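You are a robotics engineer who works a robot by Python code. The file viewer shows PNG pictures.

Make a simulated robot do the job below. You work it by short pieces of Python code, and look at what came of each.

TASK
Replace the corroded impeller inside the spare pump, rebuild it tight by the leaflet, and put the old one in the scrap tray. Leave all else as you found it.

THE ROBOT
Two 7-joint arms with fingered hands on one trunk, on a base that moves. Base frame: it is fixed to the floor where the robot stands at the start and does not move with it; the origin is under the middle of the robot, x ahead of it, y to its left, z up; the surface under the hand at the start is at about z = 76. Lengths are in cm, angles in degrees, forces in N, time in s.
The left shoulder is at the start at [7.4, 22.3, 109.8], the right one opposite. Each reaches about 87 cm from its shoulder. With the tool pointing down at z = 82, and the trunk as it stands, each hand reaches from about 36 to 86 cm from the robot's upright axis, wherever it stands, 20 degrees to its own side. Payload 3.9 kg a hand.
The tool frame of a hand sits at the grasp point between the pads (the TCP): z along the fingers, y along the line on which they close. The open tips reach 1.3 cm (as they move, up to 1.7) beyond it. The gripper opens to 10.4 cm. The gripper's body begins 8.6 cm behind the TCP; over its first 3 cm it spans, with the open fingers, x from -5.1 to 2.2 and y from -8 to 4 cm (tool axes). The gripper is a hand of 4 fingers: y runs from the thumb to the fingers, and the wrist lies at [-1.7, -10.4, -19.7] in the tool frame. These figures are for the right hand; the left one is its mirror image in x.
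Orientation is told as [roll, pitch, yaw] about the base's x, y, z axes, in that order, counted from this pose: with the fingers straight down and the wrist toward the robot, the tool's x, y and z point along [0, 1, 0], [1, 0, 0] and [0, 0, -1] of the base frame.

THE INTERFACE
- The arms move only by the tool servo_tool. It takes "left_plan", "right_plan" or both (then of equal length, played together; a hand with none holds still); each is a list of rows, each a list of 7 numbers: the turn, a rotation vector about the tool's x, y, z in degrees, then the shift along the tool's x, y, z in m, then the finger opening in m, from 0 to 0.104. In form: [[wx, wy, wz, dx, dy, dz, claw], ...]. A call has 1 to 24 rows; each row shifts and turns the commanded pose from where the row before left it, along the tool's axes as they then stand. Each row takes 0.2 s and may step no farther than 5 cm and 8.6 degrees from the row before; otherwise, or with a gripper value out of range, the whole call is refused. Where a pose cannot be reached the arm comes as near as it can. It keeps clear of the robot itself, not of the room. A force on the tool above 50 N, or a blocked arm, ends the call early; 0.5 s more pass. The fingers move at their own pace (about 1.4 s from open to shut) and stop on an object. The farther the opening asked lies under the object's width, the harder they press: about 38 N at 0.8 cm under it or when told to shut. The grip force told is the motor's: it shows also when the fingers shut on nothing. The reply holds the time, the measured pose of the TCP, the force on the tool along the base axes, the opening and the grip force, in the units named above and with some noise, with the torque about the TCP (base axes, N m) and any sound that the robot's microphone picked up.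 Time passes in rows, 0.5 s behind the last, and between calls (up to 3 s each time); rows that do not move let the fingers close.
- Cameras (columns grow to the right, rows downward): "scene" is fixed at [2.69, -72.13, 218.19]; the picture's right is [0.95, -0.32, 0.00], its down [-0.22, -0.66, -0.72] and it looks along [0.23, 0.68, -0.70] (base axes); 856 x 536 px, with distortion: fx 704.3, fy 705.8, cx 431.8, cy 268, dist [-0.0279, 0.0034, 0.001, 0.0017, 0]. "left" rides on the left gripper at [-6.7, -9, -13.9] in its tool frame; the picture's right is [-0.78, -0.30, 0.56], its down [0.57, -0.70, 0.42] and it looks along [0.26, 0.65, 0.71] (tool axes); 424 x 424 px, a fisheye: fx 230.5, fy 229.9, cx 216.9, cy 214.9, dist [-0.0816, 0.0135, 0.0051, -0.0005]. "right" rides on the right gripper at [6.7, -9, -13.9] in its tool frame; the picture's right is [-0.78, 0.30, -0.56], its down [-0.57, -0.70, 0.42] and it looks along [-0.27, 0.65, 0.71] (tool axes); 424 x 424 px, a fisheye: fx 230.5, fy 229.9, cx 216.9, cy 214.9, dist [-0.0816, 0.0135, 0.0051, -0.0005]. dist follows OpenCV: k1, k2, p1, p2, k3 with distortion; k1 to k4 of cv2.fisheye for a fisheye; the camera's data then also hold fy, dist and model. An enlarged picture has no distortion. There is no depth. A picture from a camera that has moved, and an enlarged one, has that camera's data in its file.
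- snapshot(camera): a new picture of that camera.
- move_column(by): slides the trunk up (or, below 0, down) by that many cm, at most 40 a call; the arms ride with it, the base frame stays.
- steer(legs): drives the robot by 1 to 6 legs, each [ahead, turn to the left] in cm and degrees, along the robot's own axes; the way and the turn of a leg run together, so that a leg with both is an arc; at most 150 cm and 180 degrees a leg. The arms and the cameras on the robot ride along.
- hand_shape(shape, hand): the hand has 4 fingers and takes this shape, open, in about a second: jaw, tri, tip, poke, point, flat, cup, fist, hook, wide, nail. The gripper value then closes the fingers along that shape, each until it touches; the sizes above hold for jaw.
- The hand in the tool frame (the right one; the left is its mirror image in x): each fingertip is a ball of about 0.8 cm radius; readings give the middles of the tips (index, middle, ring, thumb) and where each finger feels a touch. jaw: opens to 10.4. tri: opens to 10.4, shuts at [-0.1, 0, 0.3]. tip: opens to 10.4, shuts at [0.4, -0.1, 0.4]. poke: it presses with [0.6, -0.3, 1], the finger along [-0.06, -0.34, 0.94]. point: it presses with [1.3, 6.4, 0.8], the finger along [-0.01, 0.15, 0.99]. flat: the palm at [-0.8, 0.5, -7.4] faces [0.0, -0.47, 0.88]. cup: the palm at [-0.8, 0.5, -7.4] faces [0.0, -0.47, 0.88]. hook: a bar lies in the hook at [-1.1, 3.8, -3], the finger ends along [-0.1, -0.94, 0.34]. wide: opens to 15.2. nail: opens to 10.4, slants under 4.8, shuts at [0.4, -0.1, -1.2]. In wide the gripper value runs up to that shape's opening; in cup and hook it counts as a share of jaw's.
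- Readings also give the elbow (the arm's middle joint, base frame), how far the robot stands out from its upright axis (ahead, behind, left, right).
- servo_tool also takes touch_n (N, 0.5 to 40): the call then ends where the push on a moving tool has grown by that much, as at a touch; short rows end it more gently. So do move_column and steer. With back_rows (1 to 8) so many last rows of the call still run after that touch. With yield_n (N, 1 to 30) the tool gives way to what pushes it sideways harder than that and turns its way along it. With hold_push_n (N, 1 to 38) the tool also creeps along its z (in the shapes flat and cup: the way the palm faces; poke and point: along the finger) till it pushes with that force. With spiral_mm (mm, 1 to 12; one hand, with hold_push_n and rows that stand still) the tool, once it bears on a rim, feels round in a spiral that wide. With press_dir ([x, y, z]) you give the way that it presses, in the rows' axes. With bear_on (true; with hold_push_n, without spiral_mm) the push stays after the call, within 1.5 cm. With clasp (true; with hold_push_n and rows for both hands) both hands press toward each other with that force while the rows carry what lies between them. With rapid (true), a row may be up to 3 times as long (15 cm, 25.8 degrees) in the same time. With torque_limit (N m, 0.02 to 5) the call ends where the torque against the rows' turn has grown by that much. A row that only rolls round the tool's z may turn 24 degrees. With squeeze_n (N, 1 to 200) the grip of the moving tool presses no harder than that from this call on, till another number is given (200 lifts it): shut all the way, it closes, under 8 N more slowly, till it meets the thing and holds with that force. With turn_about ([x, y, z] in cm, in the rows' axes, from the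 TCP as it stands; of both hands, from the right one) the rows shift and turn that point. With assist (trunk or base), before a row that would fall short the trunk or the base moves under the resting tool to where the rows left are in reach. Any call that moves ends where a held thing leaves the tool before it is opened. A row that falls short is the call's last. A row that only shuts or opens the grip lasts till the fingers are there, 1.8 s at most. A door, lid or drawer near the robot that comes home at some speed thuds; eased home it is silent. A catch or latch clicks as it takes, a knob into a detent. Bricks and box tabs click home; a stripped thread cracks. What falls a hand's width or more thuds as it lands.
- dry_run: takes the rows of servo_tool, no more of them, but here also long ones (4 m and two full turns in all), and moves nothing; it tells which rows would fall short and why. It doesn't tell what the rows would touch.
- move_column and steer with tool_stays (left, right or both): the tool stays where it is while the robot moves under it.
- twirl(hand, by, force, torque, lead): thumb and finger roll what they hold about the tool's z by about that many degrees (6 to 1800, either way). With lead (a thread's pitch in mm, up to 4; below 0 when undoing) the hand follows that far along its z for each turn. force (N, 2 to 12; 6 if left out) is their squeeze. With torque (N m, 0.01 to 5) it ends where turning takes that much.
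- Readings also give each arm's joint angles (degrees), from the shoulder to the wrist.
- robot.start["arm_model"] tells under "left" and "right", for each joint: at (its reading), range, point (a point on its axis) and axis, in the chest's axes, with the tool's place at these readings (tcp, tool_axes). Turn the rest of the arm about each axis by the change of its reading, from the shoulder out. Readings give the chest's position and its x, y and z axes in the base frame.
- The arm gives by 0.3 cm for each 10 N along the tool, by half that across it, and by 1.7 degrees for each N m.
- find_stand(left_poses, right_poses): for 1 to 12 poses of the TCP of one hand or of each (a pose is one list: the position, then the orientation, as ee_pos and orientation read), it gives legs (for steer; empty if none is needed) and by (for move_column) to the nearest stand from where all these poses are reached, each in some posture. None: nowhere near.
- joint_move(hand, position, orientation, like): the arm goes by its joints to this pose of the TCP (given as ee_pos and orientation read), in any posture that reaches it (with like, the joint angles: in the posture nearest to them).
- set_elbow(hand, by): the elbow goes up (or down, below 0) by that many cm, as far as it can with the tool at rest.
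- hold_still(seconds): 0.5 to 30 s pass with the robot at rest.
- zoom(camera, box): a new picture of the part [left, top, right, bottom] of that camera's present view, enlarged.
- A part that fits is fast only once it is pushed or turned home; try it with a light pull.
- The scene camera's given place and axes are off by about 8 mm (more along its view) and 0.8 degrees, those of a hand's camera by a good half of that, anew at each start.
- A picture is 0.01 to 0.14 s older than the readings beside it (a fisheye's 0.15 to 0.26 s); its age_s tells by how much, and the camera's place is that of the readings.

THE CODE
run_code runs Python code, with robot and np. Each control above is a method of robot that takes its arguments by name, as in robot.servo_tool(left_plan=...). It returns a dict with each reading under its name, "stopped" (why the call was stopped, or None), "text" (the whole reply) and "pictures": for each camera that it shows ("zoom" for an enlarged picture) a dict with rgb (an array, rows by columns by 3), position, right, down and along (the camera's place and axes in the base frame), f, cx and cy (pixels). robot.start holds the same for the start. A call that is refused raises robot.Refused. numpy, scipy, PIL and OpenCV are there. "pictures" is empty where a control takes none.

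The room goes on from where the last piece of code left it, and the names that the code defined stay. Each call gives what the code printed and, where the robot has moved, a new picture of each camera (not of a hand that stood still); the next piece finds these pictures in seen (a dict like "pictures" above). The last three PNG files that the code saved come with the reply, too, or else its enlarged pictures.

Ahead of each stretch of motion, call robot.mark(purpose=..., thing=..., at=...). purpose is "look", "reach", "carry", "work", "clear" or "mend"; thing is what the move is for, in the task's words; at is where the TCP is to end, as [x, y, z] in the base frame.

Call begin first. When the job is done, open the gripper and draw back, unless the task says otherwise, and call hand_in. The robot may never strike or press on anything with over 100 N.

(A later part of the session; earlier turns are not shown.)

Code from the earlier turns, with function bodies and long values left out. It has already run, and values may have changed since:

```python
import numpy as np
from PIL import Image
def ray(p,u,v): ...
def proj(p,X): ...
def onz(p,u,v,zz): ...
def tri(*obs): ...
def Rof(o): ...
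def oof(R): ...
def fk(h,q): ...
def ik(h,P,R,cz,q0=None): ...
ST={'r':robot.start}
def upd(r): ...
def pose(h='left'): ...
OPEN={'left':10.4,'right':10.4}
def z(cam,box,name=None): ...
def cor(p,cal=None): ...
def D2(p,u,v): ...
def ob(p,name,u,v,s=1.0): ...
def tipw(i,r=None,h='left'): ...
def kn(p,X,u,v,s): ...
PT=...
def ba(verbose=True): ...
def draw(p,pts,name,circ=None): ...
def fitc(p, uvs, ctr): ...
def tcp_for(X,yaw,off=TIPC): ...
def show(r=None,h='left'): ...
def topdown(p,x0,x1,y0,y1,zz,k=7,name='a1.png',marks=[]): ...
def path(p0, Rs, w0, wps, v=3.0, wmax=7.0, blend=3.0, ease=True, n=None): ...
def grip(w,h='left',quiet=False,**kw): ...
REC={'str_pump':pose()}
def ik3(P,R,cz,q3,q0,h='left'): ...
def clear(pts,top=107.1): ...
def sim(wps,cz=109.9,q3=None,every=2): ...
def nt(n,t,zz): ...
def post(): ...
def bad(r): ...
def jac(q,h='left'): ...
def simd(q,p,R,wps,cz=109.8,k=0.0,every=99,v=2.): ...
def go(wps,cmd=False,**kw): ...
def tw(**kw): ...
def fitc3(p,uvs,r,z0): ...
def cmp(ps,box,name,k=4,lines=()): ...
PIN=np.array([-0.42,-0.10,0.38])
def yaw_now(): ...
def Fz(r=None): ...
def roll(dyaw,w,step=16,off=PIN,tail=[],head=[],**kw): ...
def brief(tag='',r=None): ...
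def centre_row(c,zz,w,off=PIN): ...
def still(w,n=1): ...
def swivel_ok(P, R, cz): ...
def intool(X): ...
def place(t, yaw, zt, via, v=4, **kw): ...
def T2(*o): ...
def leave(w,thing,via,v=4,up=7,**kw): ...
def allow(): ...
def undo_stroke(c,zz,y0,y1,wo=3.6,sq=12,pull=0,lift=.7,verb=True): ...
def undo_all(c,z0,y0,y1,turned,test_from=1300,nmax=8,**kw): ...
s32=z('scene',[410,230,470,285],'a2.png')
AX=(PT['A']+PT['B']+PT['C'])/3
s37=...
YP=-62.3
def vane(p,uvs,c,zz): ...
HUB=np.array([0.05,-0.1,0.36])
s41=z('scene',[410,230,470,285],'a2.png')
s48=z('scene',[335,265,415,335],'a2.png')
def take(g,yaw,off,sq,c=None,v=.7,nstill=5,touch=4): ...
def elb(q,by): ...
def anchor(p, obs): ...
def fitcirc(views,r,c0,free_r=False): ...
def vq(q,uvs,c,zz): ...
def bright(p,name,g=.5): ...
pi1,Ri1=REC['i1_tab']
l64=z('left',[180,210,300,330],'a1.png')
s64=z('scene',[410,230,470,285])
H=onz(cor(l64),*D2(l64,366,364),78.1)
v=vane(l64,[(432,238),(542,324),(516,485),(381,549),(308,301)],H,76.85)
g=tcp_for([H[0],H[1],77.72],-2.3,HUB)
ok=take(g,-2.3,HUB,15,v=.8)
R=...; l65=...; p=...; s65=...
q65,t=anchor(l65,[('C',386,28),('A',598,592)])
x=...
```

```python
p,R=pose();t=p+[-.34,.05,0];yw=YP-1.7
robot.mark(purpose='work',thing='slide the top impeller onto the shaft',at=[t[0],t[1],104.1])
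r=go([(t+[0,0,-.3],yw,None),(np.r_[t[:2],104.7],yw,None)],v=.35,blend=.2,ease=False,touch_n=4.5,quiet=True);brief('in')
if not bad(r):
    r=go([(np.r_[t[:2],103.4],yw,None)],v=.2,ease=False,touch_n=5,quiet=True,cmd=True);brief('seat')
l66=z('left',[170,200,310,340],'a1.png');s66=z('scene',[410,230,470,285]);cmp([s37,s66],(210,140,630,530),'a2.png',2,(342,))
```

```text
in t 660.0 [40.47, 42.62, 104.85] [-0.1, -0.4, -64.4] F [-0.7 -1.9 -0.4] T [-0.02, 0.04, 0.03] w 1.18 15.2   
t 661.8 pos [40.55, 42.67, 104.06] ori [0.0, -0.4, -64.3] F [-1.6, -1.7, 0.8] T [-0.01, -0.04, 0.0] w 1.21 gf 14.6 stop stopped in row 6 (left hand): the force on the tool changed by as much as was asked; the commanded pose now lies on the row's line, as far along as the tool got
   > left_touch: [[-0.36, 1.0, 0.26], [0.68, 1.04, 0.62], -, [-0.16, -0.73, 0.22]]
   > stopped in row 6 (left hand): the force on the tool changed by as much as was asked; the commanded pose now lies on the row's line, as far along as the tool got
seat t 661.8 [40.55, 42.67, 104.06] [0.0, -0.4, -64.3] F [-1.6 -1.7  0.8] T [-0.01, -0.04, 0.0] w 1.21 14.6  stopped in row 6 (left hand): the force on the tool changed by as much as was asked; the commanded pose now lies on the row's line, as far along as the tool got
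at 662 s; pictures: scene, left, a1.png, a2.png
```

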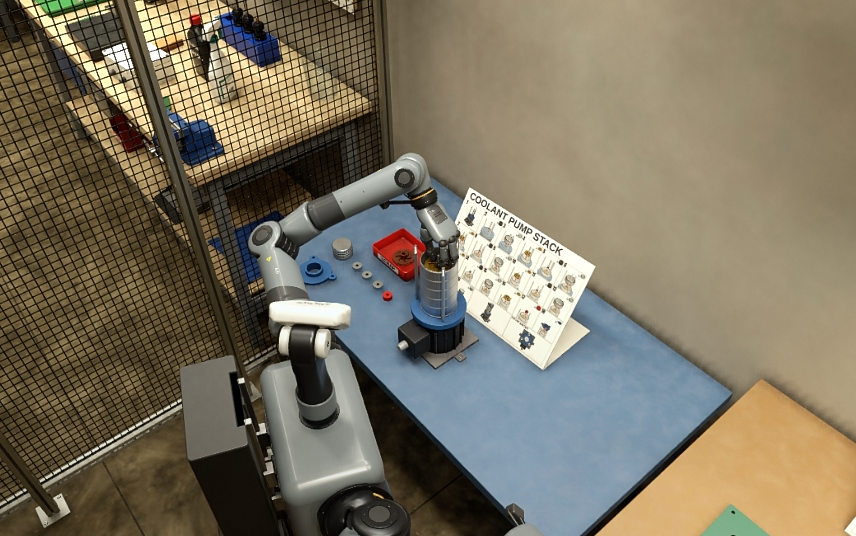

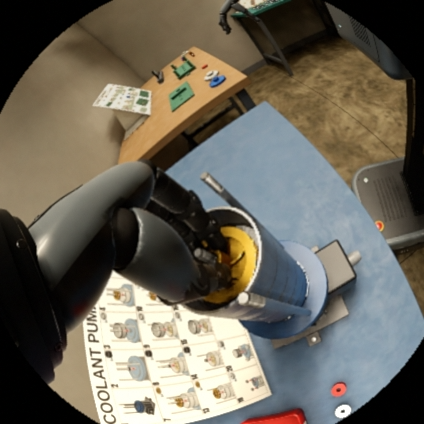

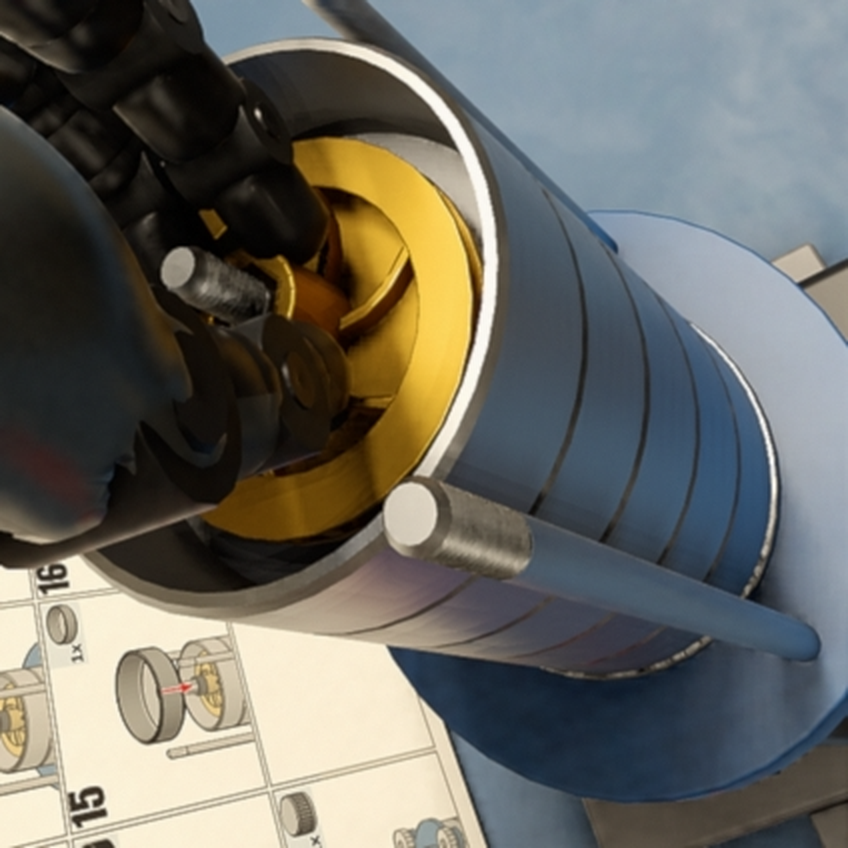

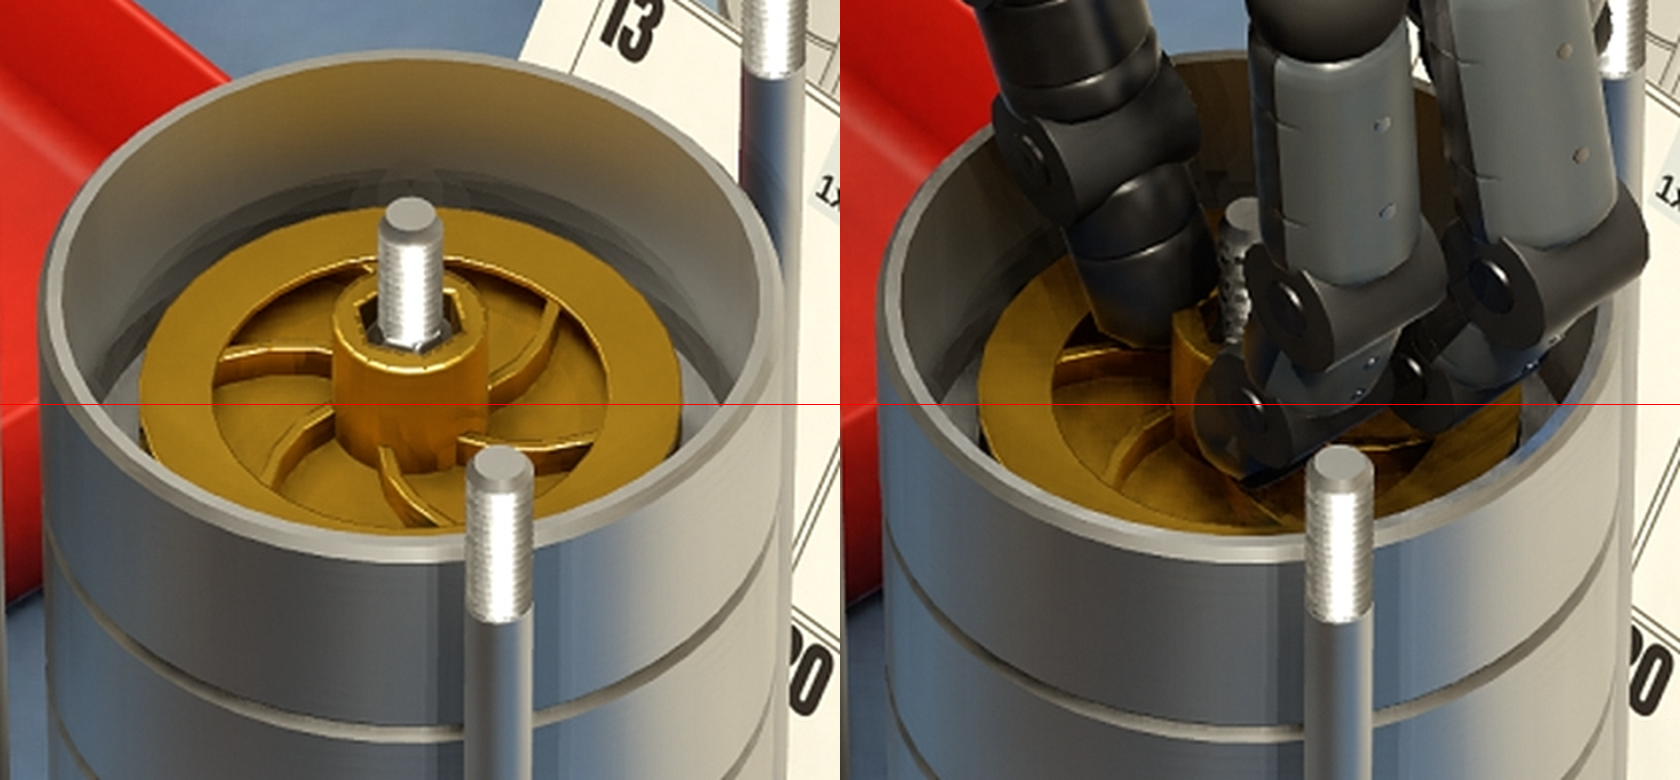

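```python
pr,Rr=REC['R_tab'];print(pr)
p,R=pose();robot.mark(purpose='clear',thing='top impeller',at=(p+[0,0,8]).tolist())
upd(robot.servo_tool(left_plan=[[0,0,0,0,-.0005,0,.02]]+still(2.0,1)));OPEN['left']=2.0
robot.mark(purpose='reach',thing='red shaft nut',at=pr.tolist())
r=go([(p+[0,0,4],R,None),(p+[0,0,8.5],YP+3,4.0),((35,57,109),-10,None),((32.5,61,96),32,None),(pr+[0,0,6],42,None)],v=3.8,wmax=8,blend=4);post()
r=upd(robot.hand_shape(shape='tip',hand='left'));OPEN['left']=10.4
l67=z('left',[200,230,300,330],'a1.png');s67=z('scene',[410,230,470,285]);cmp([s37,s67],(210,140,630,530),'a2.png',2,(342,))
```

```text
[31.9  61.36 77.32]
t 667.6 pos [31.84, 61.38, 83.4] ori [0.0, -0.1, 42.1] F [0.1, -0.1, 0.8] T [-0.02, -0.01, -0.02] w 4.1 gf 0.0 stop None
   err [-0.06  0.02  0.08]
   q [-46.8, 50.4, 39.5, 124.9, 43.1, -66.1, 40.3] el [-9.59, 44.06, 99.01] chest 109.57
at 669 s; pictures: scene, left, a1.png, a2.png
```

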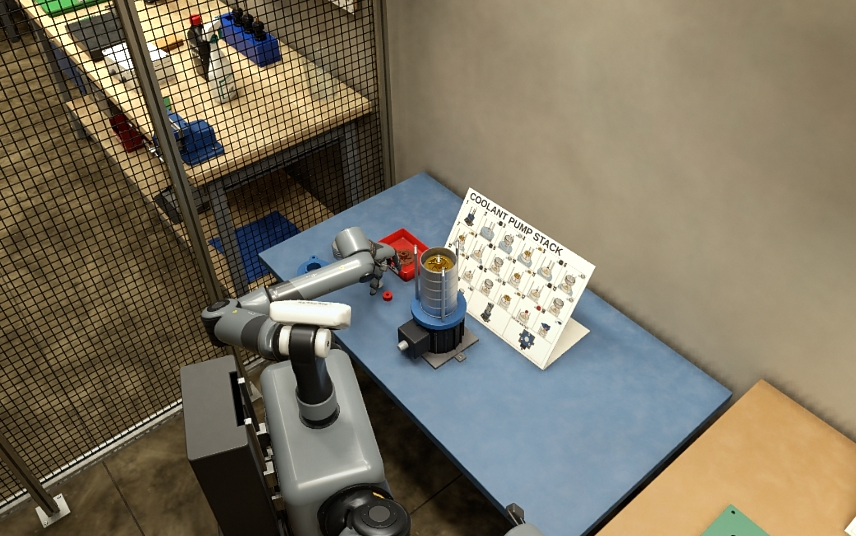

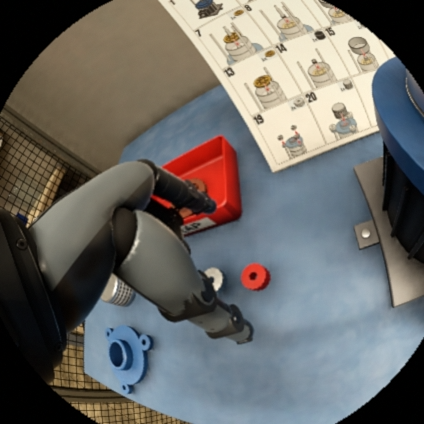

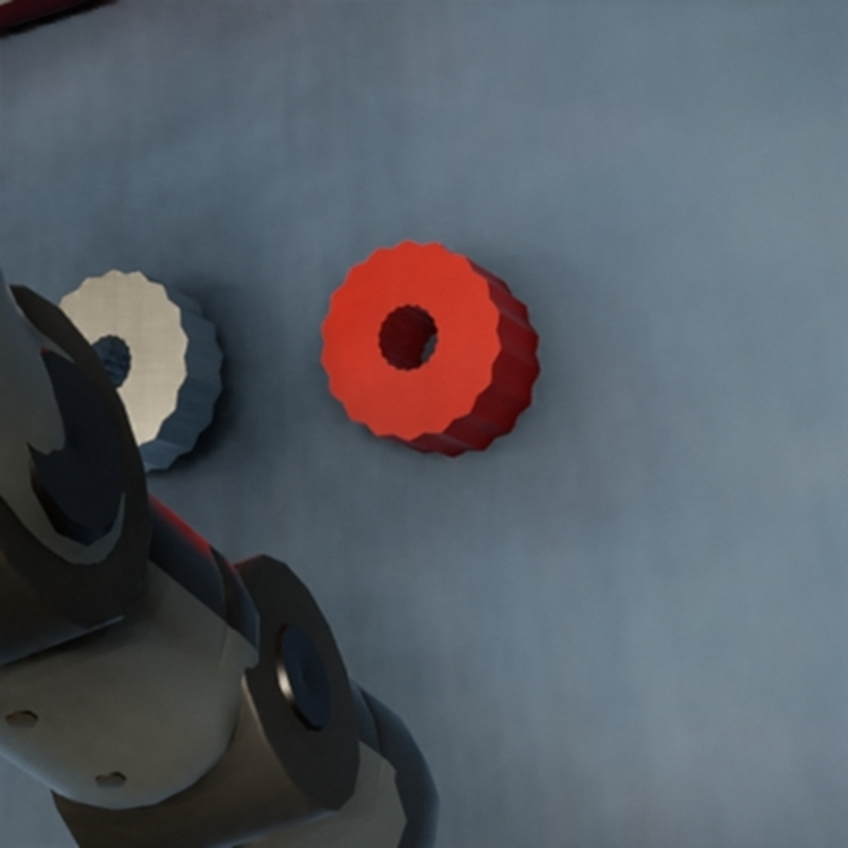

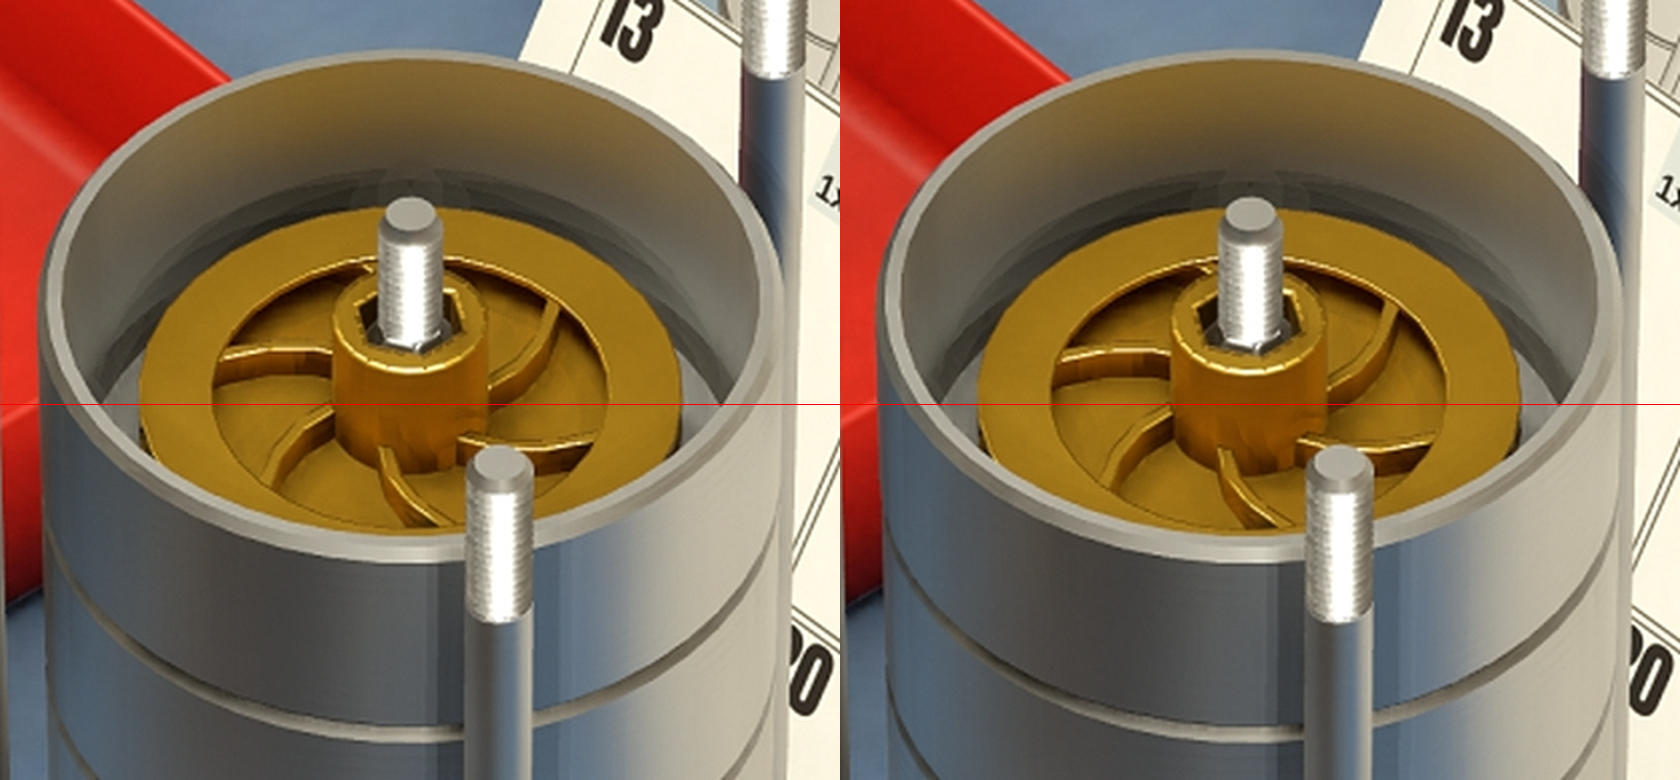

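```python
H=onz(cor(l67),*D2(l67,408,337),77.52);print(H,onz(cor(s48),523,227,77.52))
g=tcp_for([H[0],H[1],77.0],42,PIN)
r=go([(g+[0,0,2.5],42,4.0)],v=.9,ease=False,quiet=True)
ok=take(g,42,PIN,14,v=.8,nstill=4)
lr2=z('left',[180,190,280,320],'a3.png')
if ok:
    p,R=pose();gI=tcp_for([*AX[:2],104.7],15,PIN)
    robot.mark(purpose='carry',thing='red shaft nut',at=gI.tolist())
    r=go([(p+[0,0,8],R,None),((32.5,60,99),38,None),((36,54,111),25,None),(np.r_[gI[:2],111.5],15,None),(np.r_[gI[:2],107.6],15,None)],v=3.5,blend=4);post();print(r['left_fingertips'])
    l68=z('left',[185,220,285,320],'a1.png');s68=z('scene',[420,235,460,270],'a2.png')
```

```text
[31.96 61.   77.52] [31.9  60.7  77.52]
down t 671.6 [31.64, 61.37, 77.32] [0.2, 0.1, 42.0] F [-0.6 -0.3  0.2] T [0.04, 0.02, -0.04] w 3.8 0.2   
    [[-0.88, 2.53, 0.52], [1.1, -0.37, -4.62], [2.99, -0.73, -5.33], [0.03, -2.93, 0.21]] [[-1.42, 2.76, 1.31], None, None, None]
grip t 673.1 [31.69, 61.26, 77.36] [0.0, 0.1, 42.2] F [0.17 0.22 0.67] T [0.0, -0.02, -0.02] w 1.9 13.5   
    [[-0.82, 1.32, 0.39], [1.09, -0.43, -5.13], [2.99, -0.68, -5.88], [0.29, -1.95, 0.13]] [[-0.74, 0.89, 0.43], None, None, [0.04, -1.46, 0.23]]
t 677.0 pos [40.66, 42.95, 107.61] ori [0.0, 0.0, 14.6] F [0.0, 1.2, -0.3] T [0.0, 0.01, -0.02] w 1.9 gf 14.1 stop None
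   > left_touch: [[-0.71, 0.84, 0.38], -, -, [-0.09, -1.48, 0.31]]
   err [-0.12 -0.03  0.01]
   q [-36.4, 81.2, 65.2, 134.6, 83.2, -87.5, 42.1] el [0.69, 50.78, 110.07] chest 109.93
[[-0.75, 1.37, 0.4], [1.15, -0.29, -5.67], [3.0, -0.41, -6.44], [0.0, -2.06, 0.29]]
at 677 s; pictures: scene, left, a3.png, a1.png, a2.png
```

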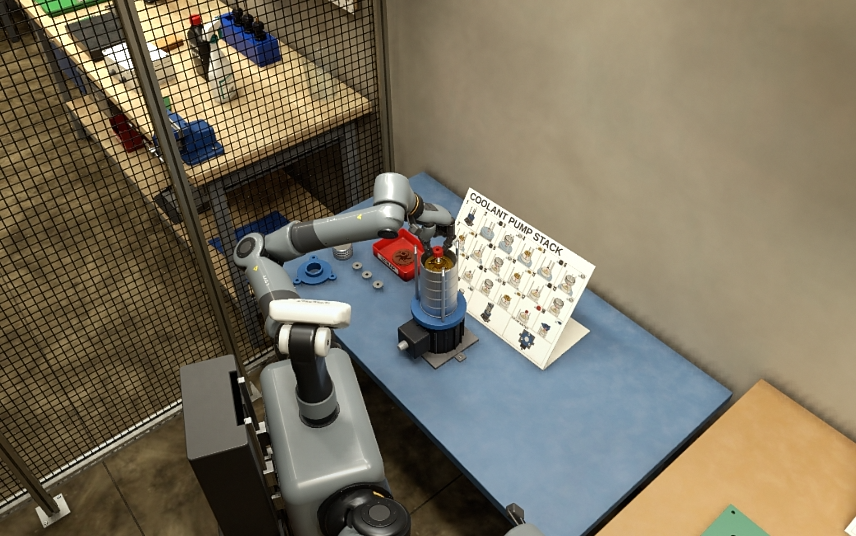

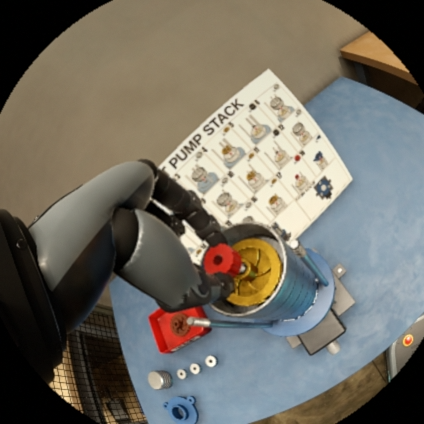

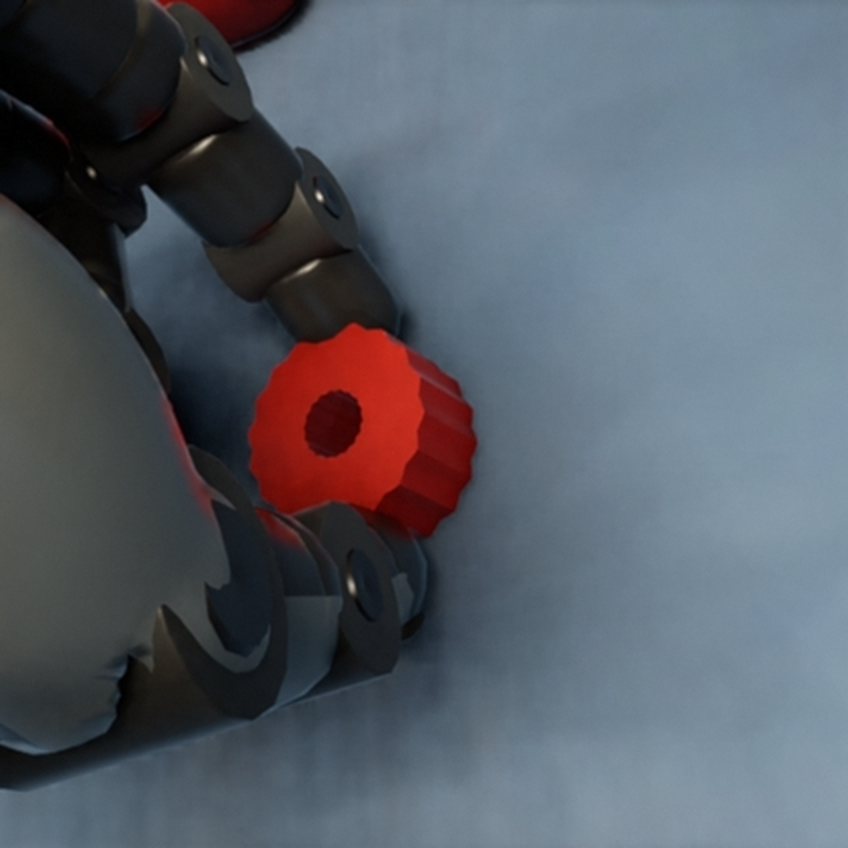

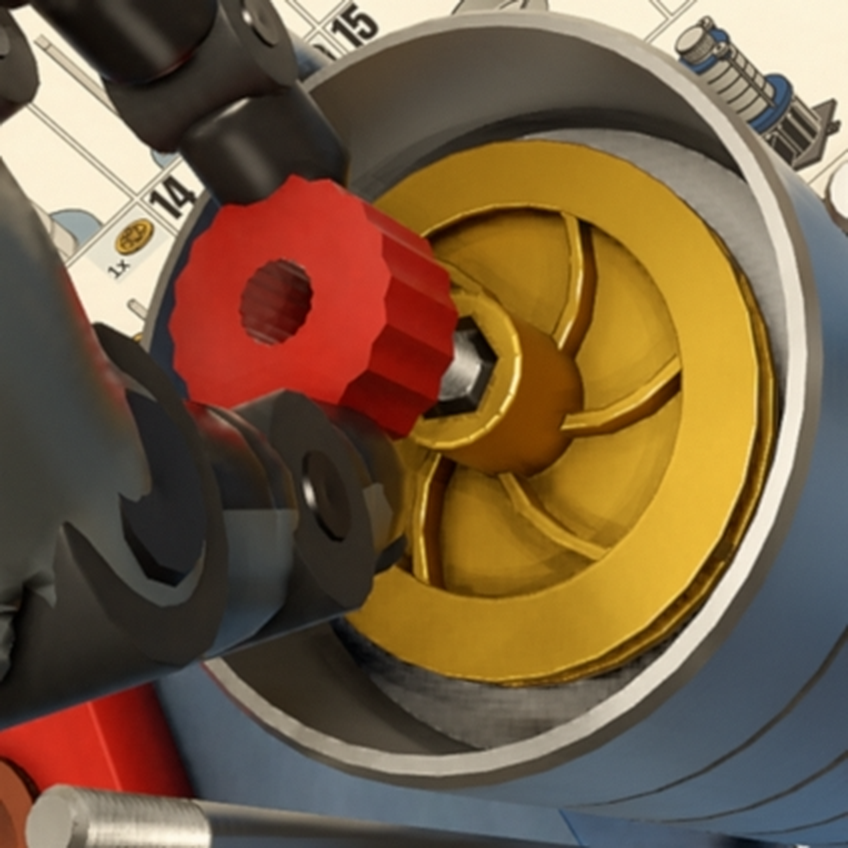

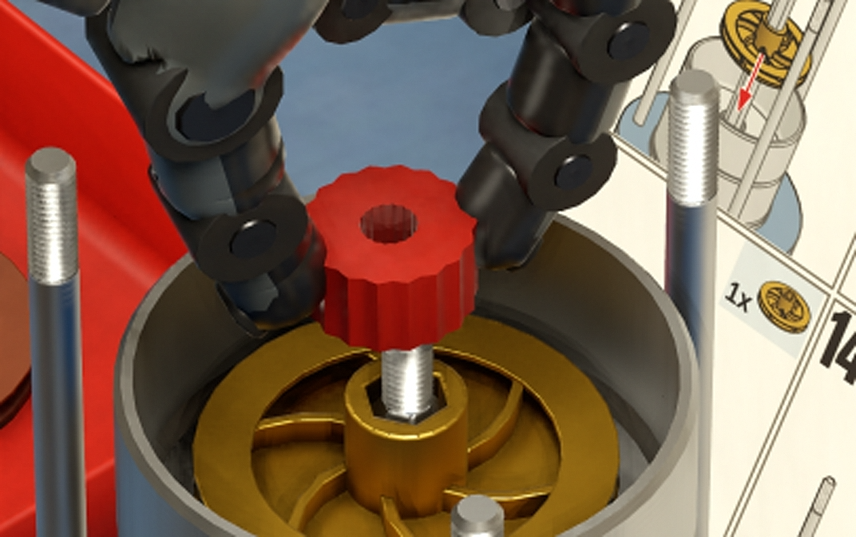

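```python
PT['hub']=np.r_[AX[:2],104.1]
q68,t=anchor(l68,[('hub',452,366),('A',45,822)]);print(t)
X,e=tri((q68,*D2(l68,276,302)),(cor(s68),388,223));print(X,e,X[:2]-AX[:2],intool(X))
print('stud in scene',proj(cor(s68),[[*AX[:2],105.0]]))
p,R=pose();d=AX[:2]-X[:2];t=p+np.r_[d,0]
robot.mark(purpose='work',thing='put the red nut on the shaft',at=[t[0],t[1],105.9])
r=go([(t+[0,0,-.15],R,None),(np.r_[t[:2],105.3],R,None)],v=.2,blend=.1,ease=False,touch_n=3,quiet=True);brief('on')
l69=z('left',[185,220,285,320],'a1.png');s69=z('scene',[420,235,460,270],'a2.png')
```

```text
[-0.    0.15 -0.07]
[ 40.56  42.7  107.56] [0.01, 0.01] [-0.24  0.15] [-0.22 -0.16  0.05]
stud in scene [[406.   349.25]]
t 680.1 pos [40.98, 42.99, 105.72] ori [0.0, 0.0, 14.6] F [-0.3, 0.3, 2.7] T [-0.01, 0.01, 0.06] w 1.9 gf 14.5 stop stopped in row 13 (left hand): the force on the tool changed by as much as was asked; the commanded pose now lies on the row's line, as far along as the tool got
   > left_touch: [[-0.65, 0.92, 0.4], -, -, [-0.13, -1.38, 0.3]]
   > stopped in row 13 (left hand): the force on the tool changed by as much as was asked; the commanded pose now lies on the row's line, as far along as the tool got
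on t 680.1 [40.98, 42.99, 105.72] [0.0, 0.0, 14.6] F [-0.3  0.3  2.7] T [-0.01, 0.01, 0.06] w 1.9 14.5  stopped in row 13 (left hand): the force on the tool changed by as much as was asked; the commanded pose now lies on the row's line, as far along as the tool got
at 680 s; pictures: scene, left, a1.png, a2.png
```

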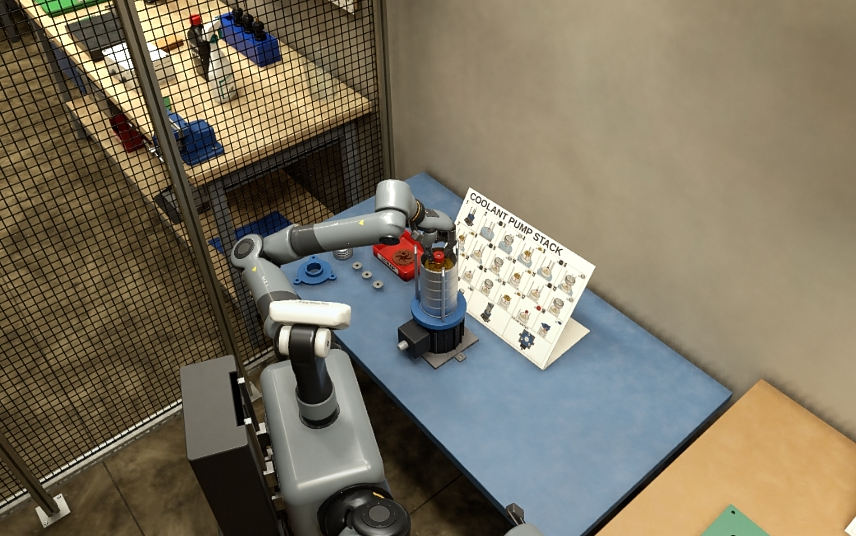

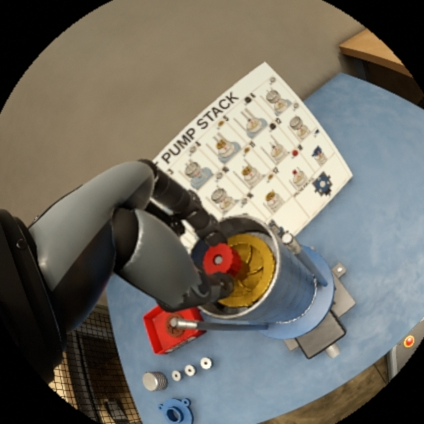

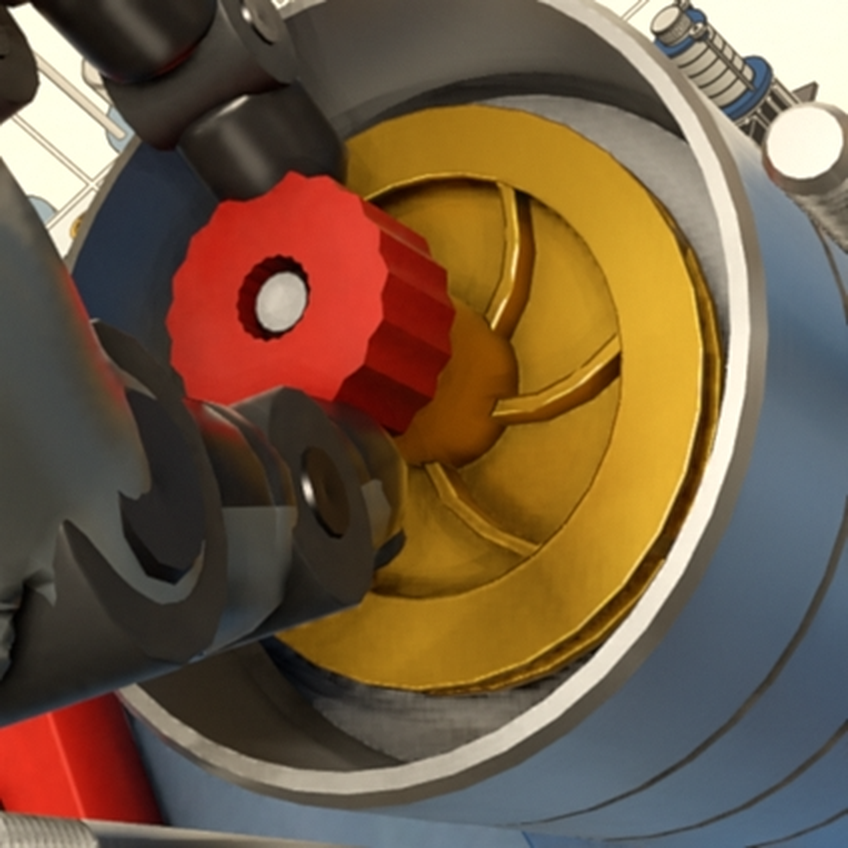

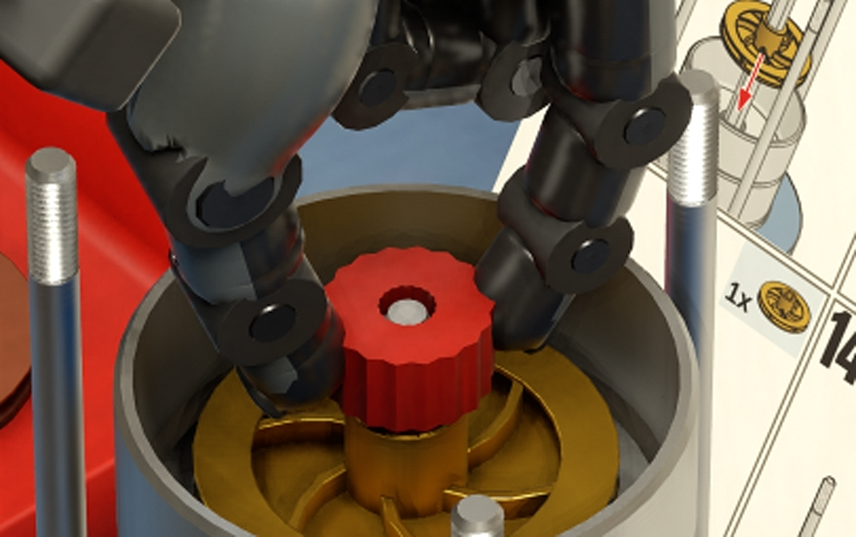

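```python
def do_stroke(c,zz,y0,y1,wo=3.6,sq=12,lift=0,push=.1,tl=.16):
    r=roll(y0-yaw_now(),wo,step=20,head=still(wo,1)+[[0,0,0,0,0,-lift/100,wo/100]])
    if bad(r): brief('back');return None
    r=upd(robot.servo_tool(left_plan=[centre_row(c,zz,wo)]+still(0,2),squeeze_n=sq))
    if bad(r): brief('grip');return None
    ya=yaw_now()
    r=roll(y1-ya,0,head=[[0,0,0,0,0,push/100,0]],torque_limit=tl);brief('turn')
    if 'out of reach' in r['text']: return None
    return ya-yaw_now(),bool(r['stopped'])
robot.mark(purpose='work',thing='screw the red nut down',at=[AX[0],AX[1],105.1])
boxS=[420,235,460,270];shots=[s69]
off=intool(np.r_[AX[:2],105]);print(off)
ya=yaw_now();r=roll(-128-ya,0,step=12,off=off,head=[[0,0,0,0,0,.0005,0]],torque_limit=.2);brief('turn');done=ya-yaw_now()
l70=z('left',[185,220,285,320],'a1.png')
if not bad(r):
    for i in range(2):
        o=do_stroke(AX,105.2-done/360*.13,72,-128)
        if o is None: break
        done+=o[0]
        if o[1]: break
l71=z('left',[185,220,285,320],'a2.png');print(done);post()
```

```text
[-0.38 -0.29  0.72]
turn t 683.3 [40.93, 42.02, 105.66] [0.3, 0.0, -127.7] F [2.  3.4 4. ] T [0.02, 0.01, -0.04] w 1.82 14.0   
turn t 693.8 [41.04, 42.16, 105.3] [0.1, -0.5, -128.1] F [-2.2 -2.6  0.3] T [-0.03, 0.02, 0.03] w 2.01 11.9   
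turn t 703.6 [41.02, 42.2, 105.23] [0.0, -0.4, -127.8] F [-1.9 -0.7  0.2] T [0.0, 0.0, 0.05] w 2.15 11.9   
542.3
   q [-29.6, 129.5, 29.8, 83.0, 158.8, -109.0, -118.1] el [14.29, 44.56, 126.83] chest 109.63
at 704 s; pictures: scene, left, a1.png, a2.png
```

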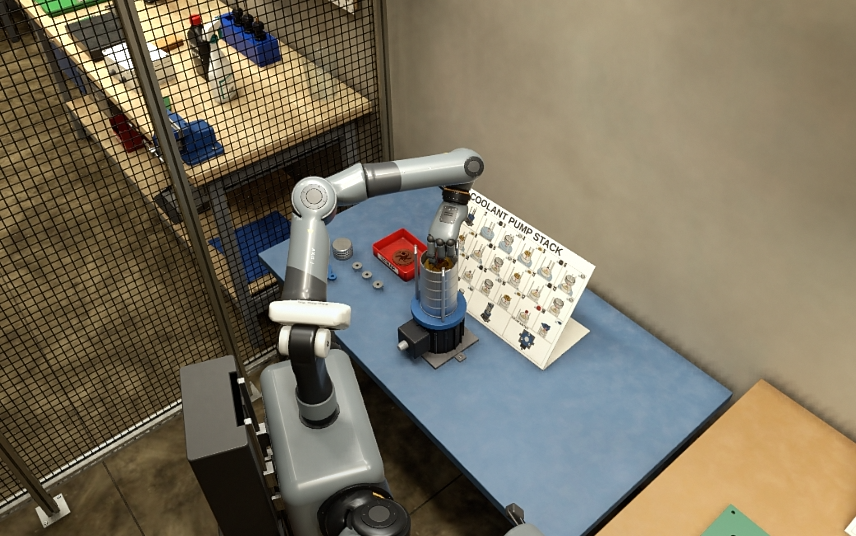

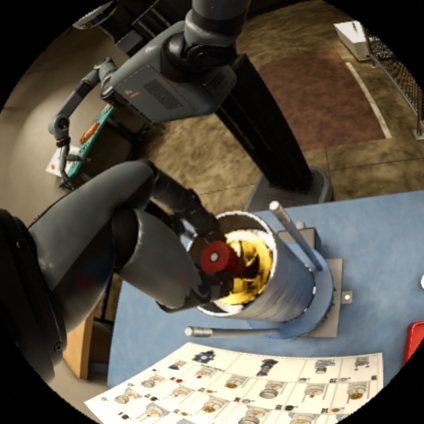

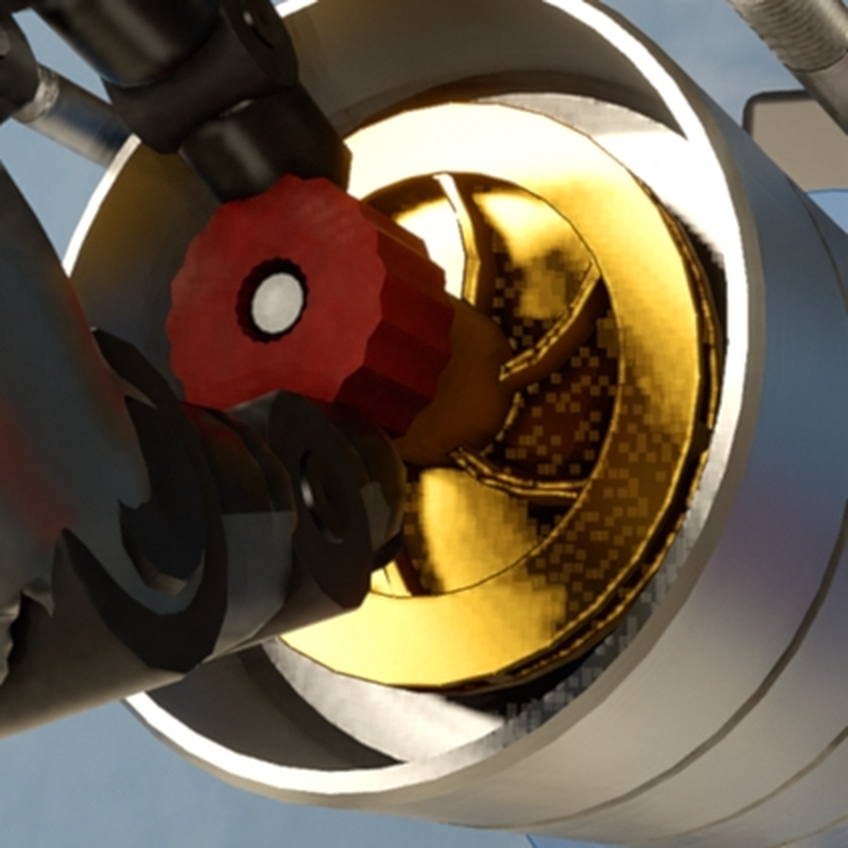

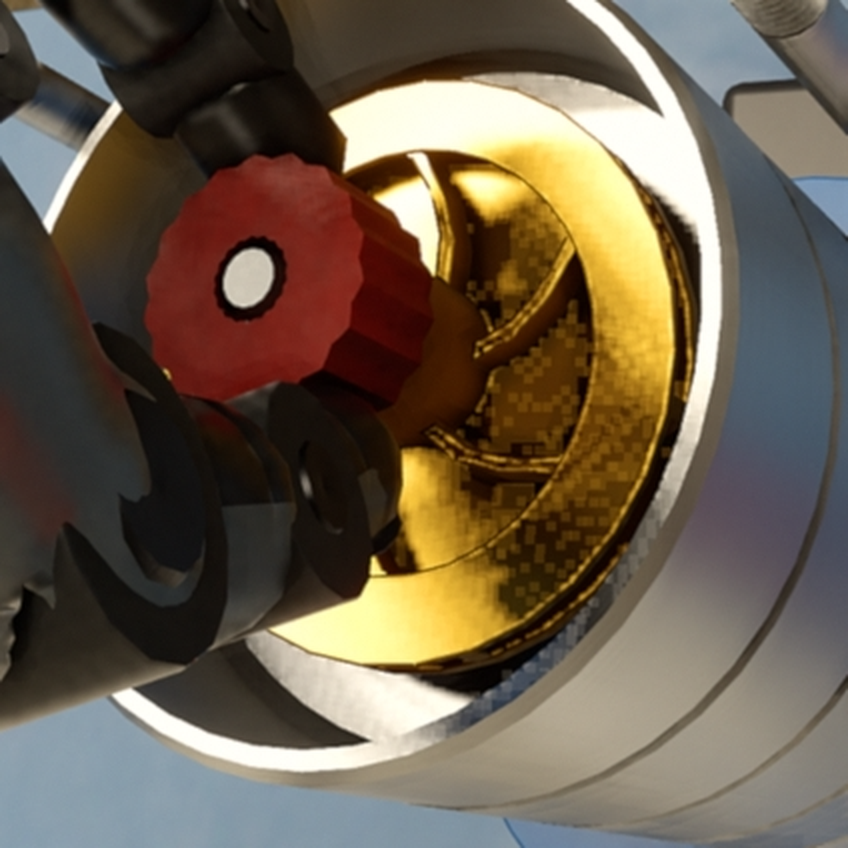

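```python
robot.mark(purpose='work',thing='red shaft nut',at=[41.0,42.2,105.0])
for k in range(4):
    o=do_stroke(AX,max(104.75,105.2-done/360*.13),72,-128)
    print(o)
    if o is None: break
    done+=o[0]
    if o[1]: break
print(done)
s=z('scene',[410,230,470,285],'a.png')
Image.fromarray(s32['rgb']).save('b.png')
```

```text
turn t 713.1 [41.13, 42.18, 105.36] [0.4, -0.7, -128.0] F [-4.2 -3.   0. ] T [-0.02, 0.03, 0.07] w 1.8 12.0   
(200.0, False)
turn t 723.0 [41.04, 42.21, 105.31] [0.3, -0.4, -128.3] F [-2.3  0.3  1.2] T [-0.01, 0.06, 0.04] w 2.08 11.4   
(200.4, False)
turn t 732.5 [40.98, 42.12, 104.98] [0.5, -0.1, -128.2] F [-3.2  2.2  1. ] T [0.03, 0.02, 0.02] w 1.99 11.7   
(200.6, False)
turn t 742.1 [41.06, 42.06, 105.05] [0.4, -0.1, -128.1] F [-0.2 -0.1  0.3] T [-0.04, 0.03, 0.03] w 1.95 12.1   
(200.1, False)
1343.3999999999999
at 742 s; pictures: scene, left, a.png, b.png
```

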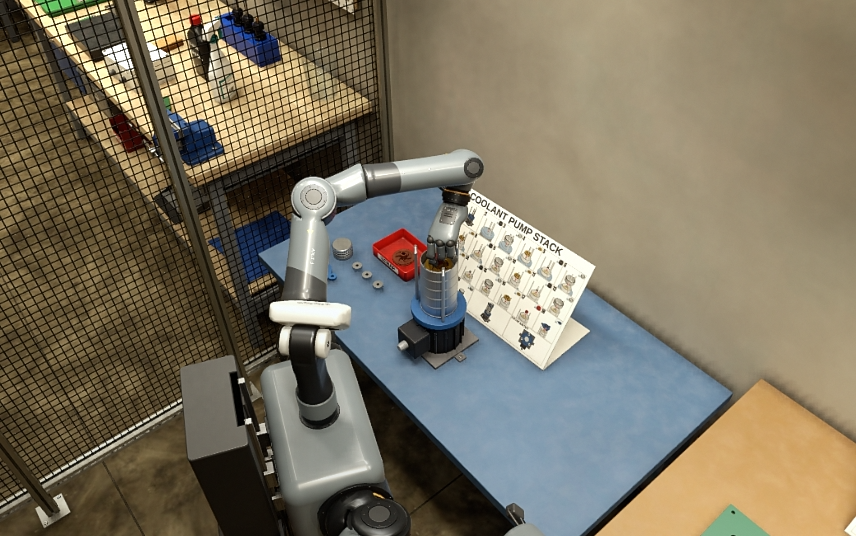

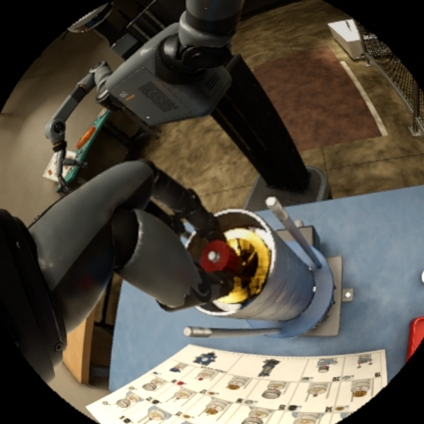

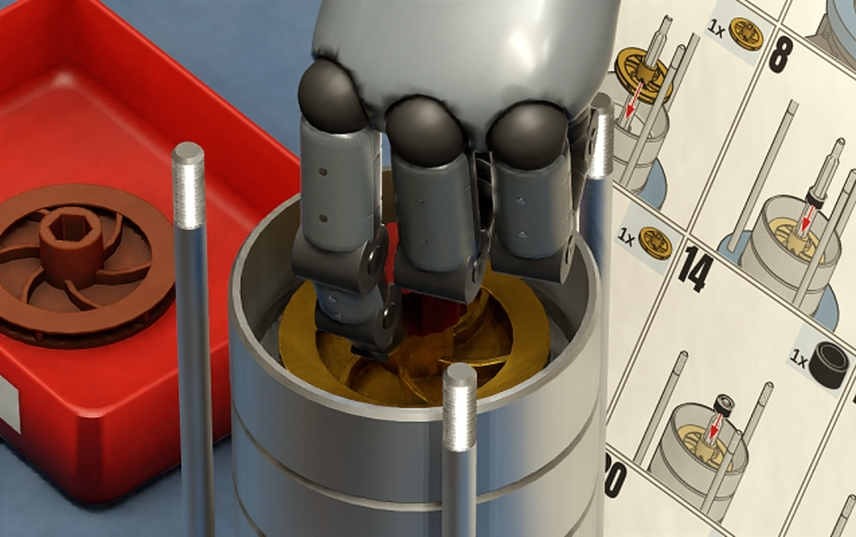

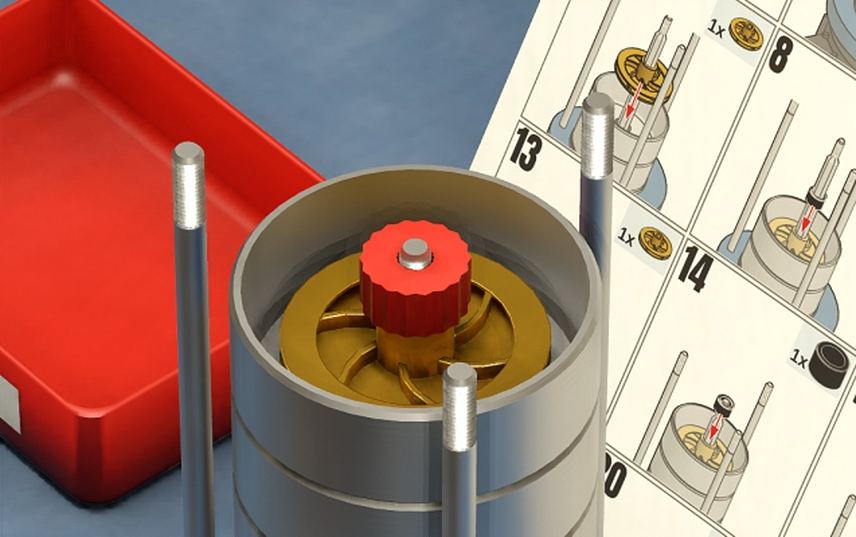

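```python
o=do_stroke(AX,104.78,72,-128,sq=20,tl=.2)
print(o)
if o: done+=o[0]
print(done);print(ST['r']['text'])
s=z('scene',[410,230,470,285],'a.png');l=z('left',[160,200,300,340],'b.png')
```

```text
turn t 751.5 [41.01, 42.11, 105.1] [-0.1, -0.5, -127.7] F [ 1.8 -0.7  2. ] T [0.03, -0.01, 0.2] w 1.8 19.9   
(199.8, False)
1543.1999999999998
time: 751.5
left_ee_pos: [41.01, 42.11, 105.1]
left_orientation: [-0.1, -0.5, -127.7]
left_wrist_force: [1.8, -0.7, 2.0]
left_wrist_torque: [0.03, -0.01, 0.2]
left_grip_width: 1.8
left_gripper_force: 19.9
left_shape: tip
left_fingertips: [[-0.81, 1.53, 0.39], [1.09, -0.26, -5.72], [3.04, -0.34, -6.52], [-0.19, -1.95, 0.33]]
left_touch: [[-0.83, 1.09, 0.4], -, -, [-0.33, -1.45, 0.23]]
left_joint angles: [-30.1, 129.3, 30.6, 82.9, 158.7, -109.3, -117.7]
left_elbow: [14.35, 44.41, 126.38]
right_ee_pos: [38.11, -35.96, 101.87]
right_orientation: [0.1, -0.2, -9.9]
right_wrist_force: [-0.6, -0.5, 0.8]
right_wrist_torque: [-0.02, 0.04, 0.0]
right_grip_width: 10.35
right_gripper_force: 0.0
right_shape: jaw
right_fingertips: [[1.23, 5.93, 0.25], [-1.07, 6.01, 0.38], [-3.54, 5.91, 0.02], [0.05, -6.06, 0.1]]
right_joint angles: [80.3, 144.1, -72.6, 134.7, -76.2, 55.0, -156.3]
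right_elbow: [-5.78, -44.26, 121.81]
left joints allow a turn about the tool's z of: [60.0, -210.0]
trunk travel left (down, up): [-54.8, 39.2]
robot x, y, heading: [-0.2, -0.16, 0.1]
stands out: [53.7, 23.5, 56.5, 51.9]
chest position: [0.07, 0.01, 109.4]
chest axes: [[1.0, 0.0002, -0.0002], [-0.0002, 1.0, 0.0005], [0.0002, -0.0005, 1.0]]
at 751 s; pictures: scene, a.png, b.png
```

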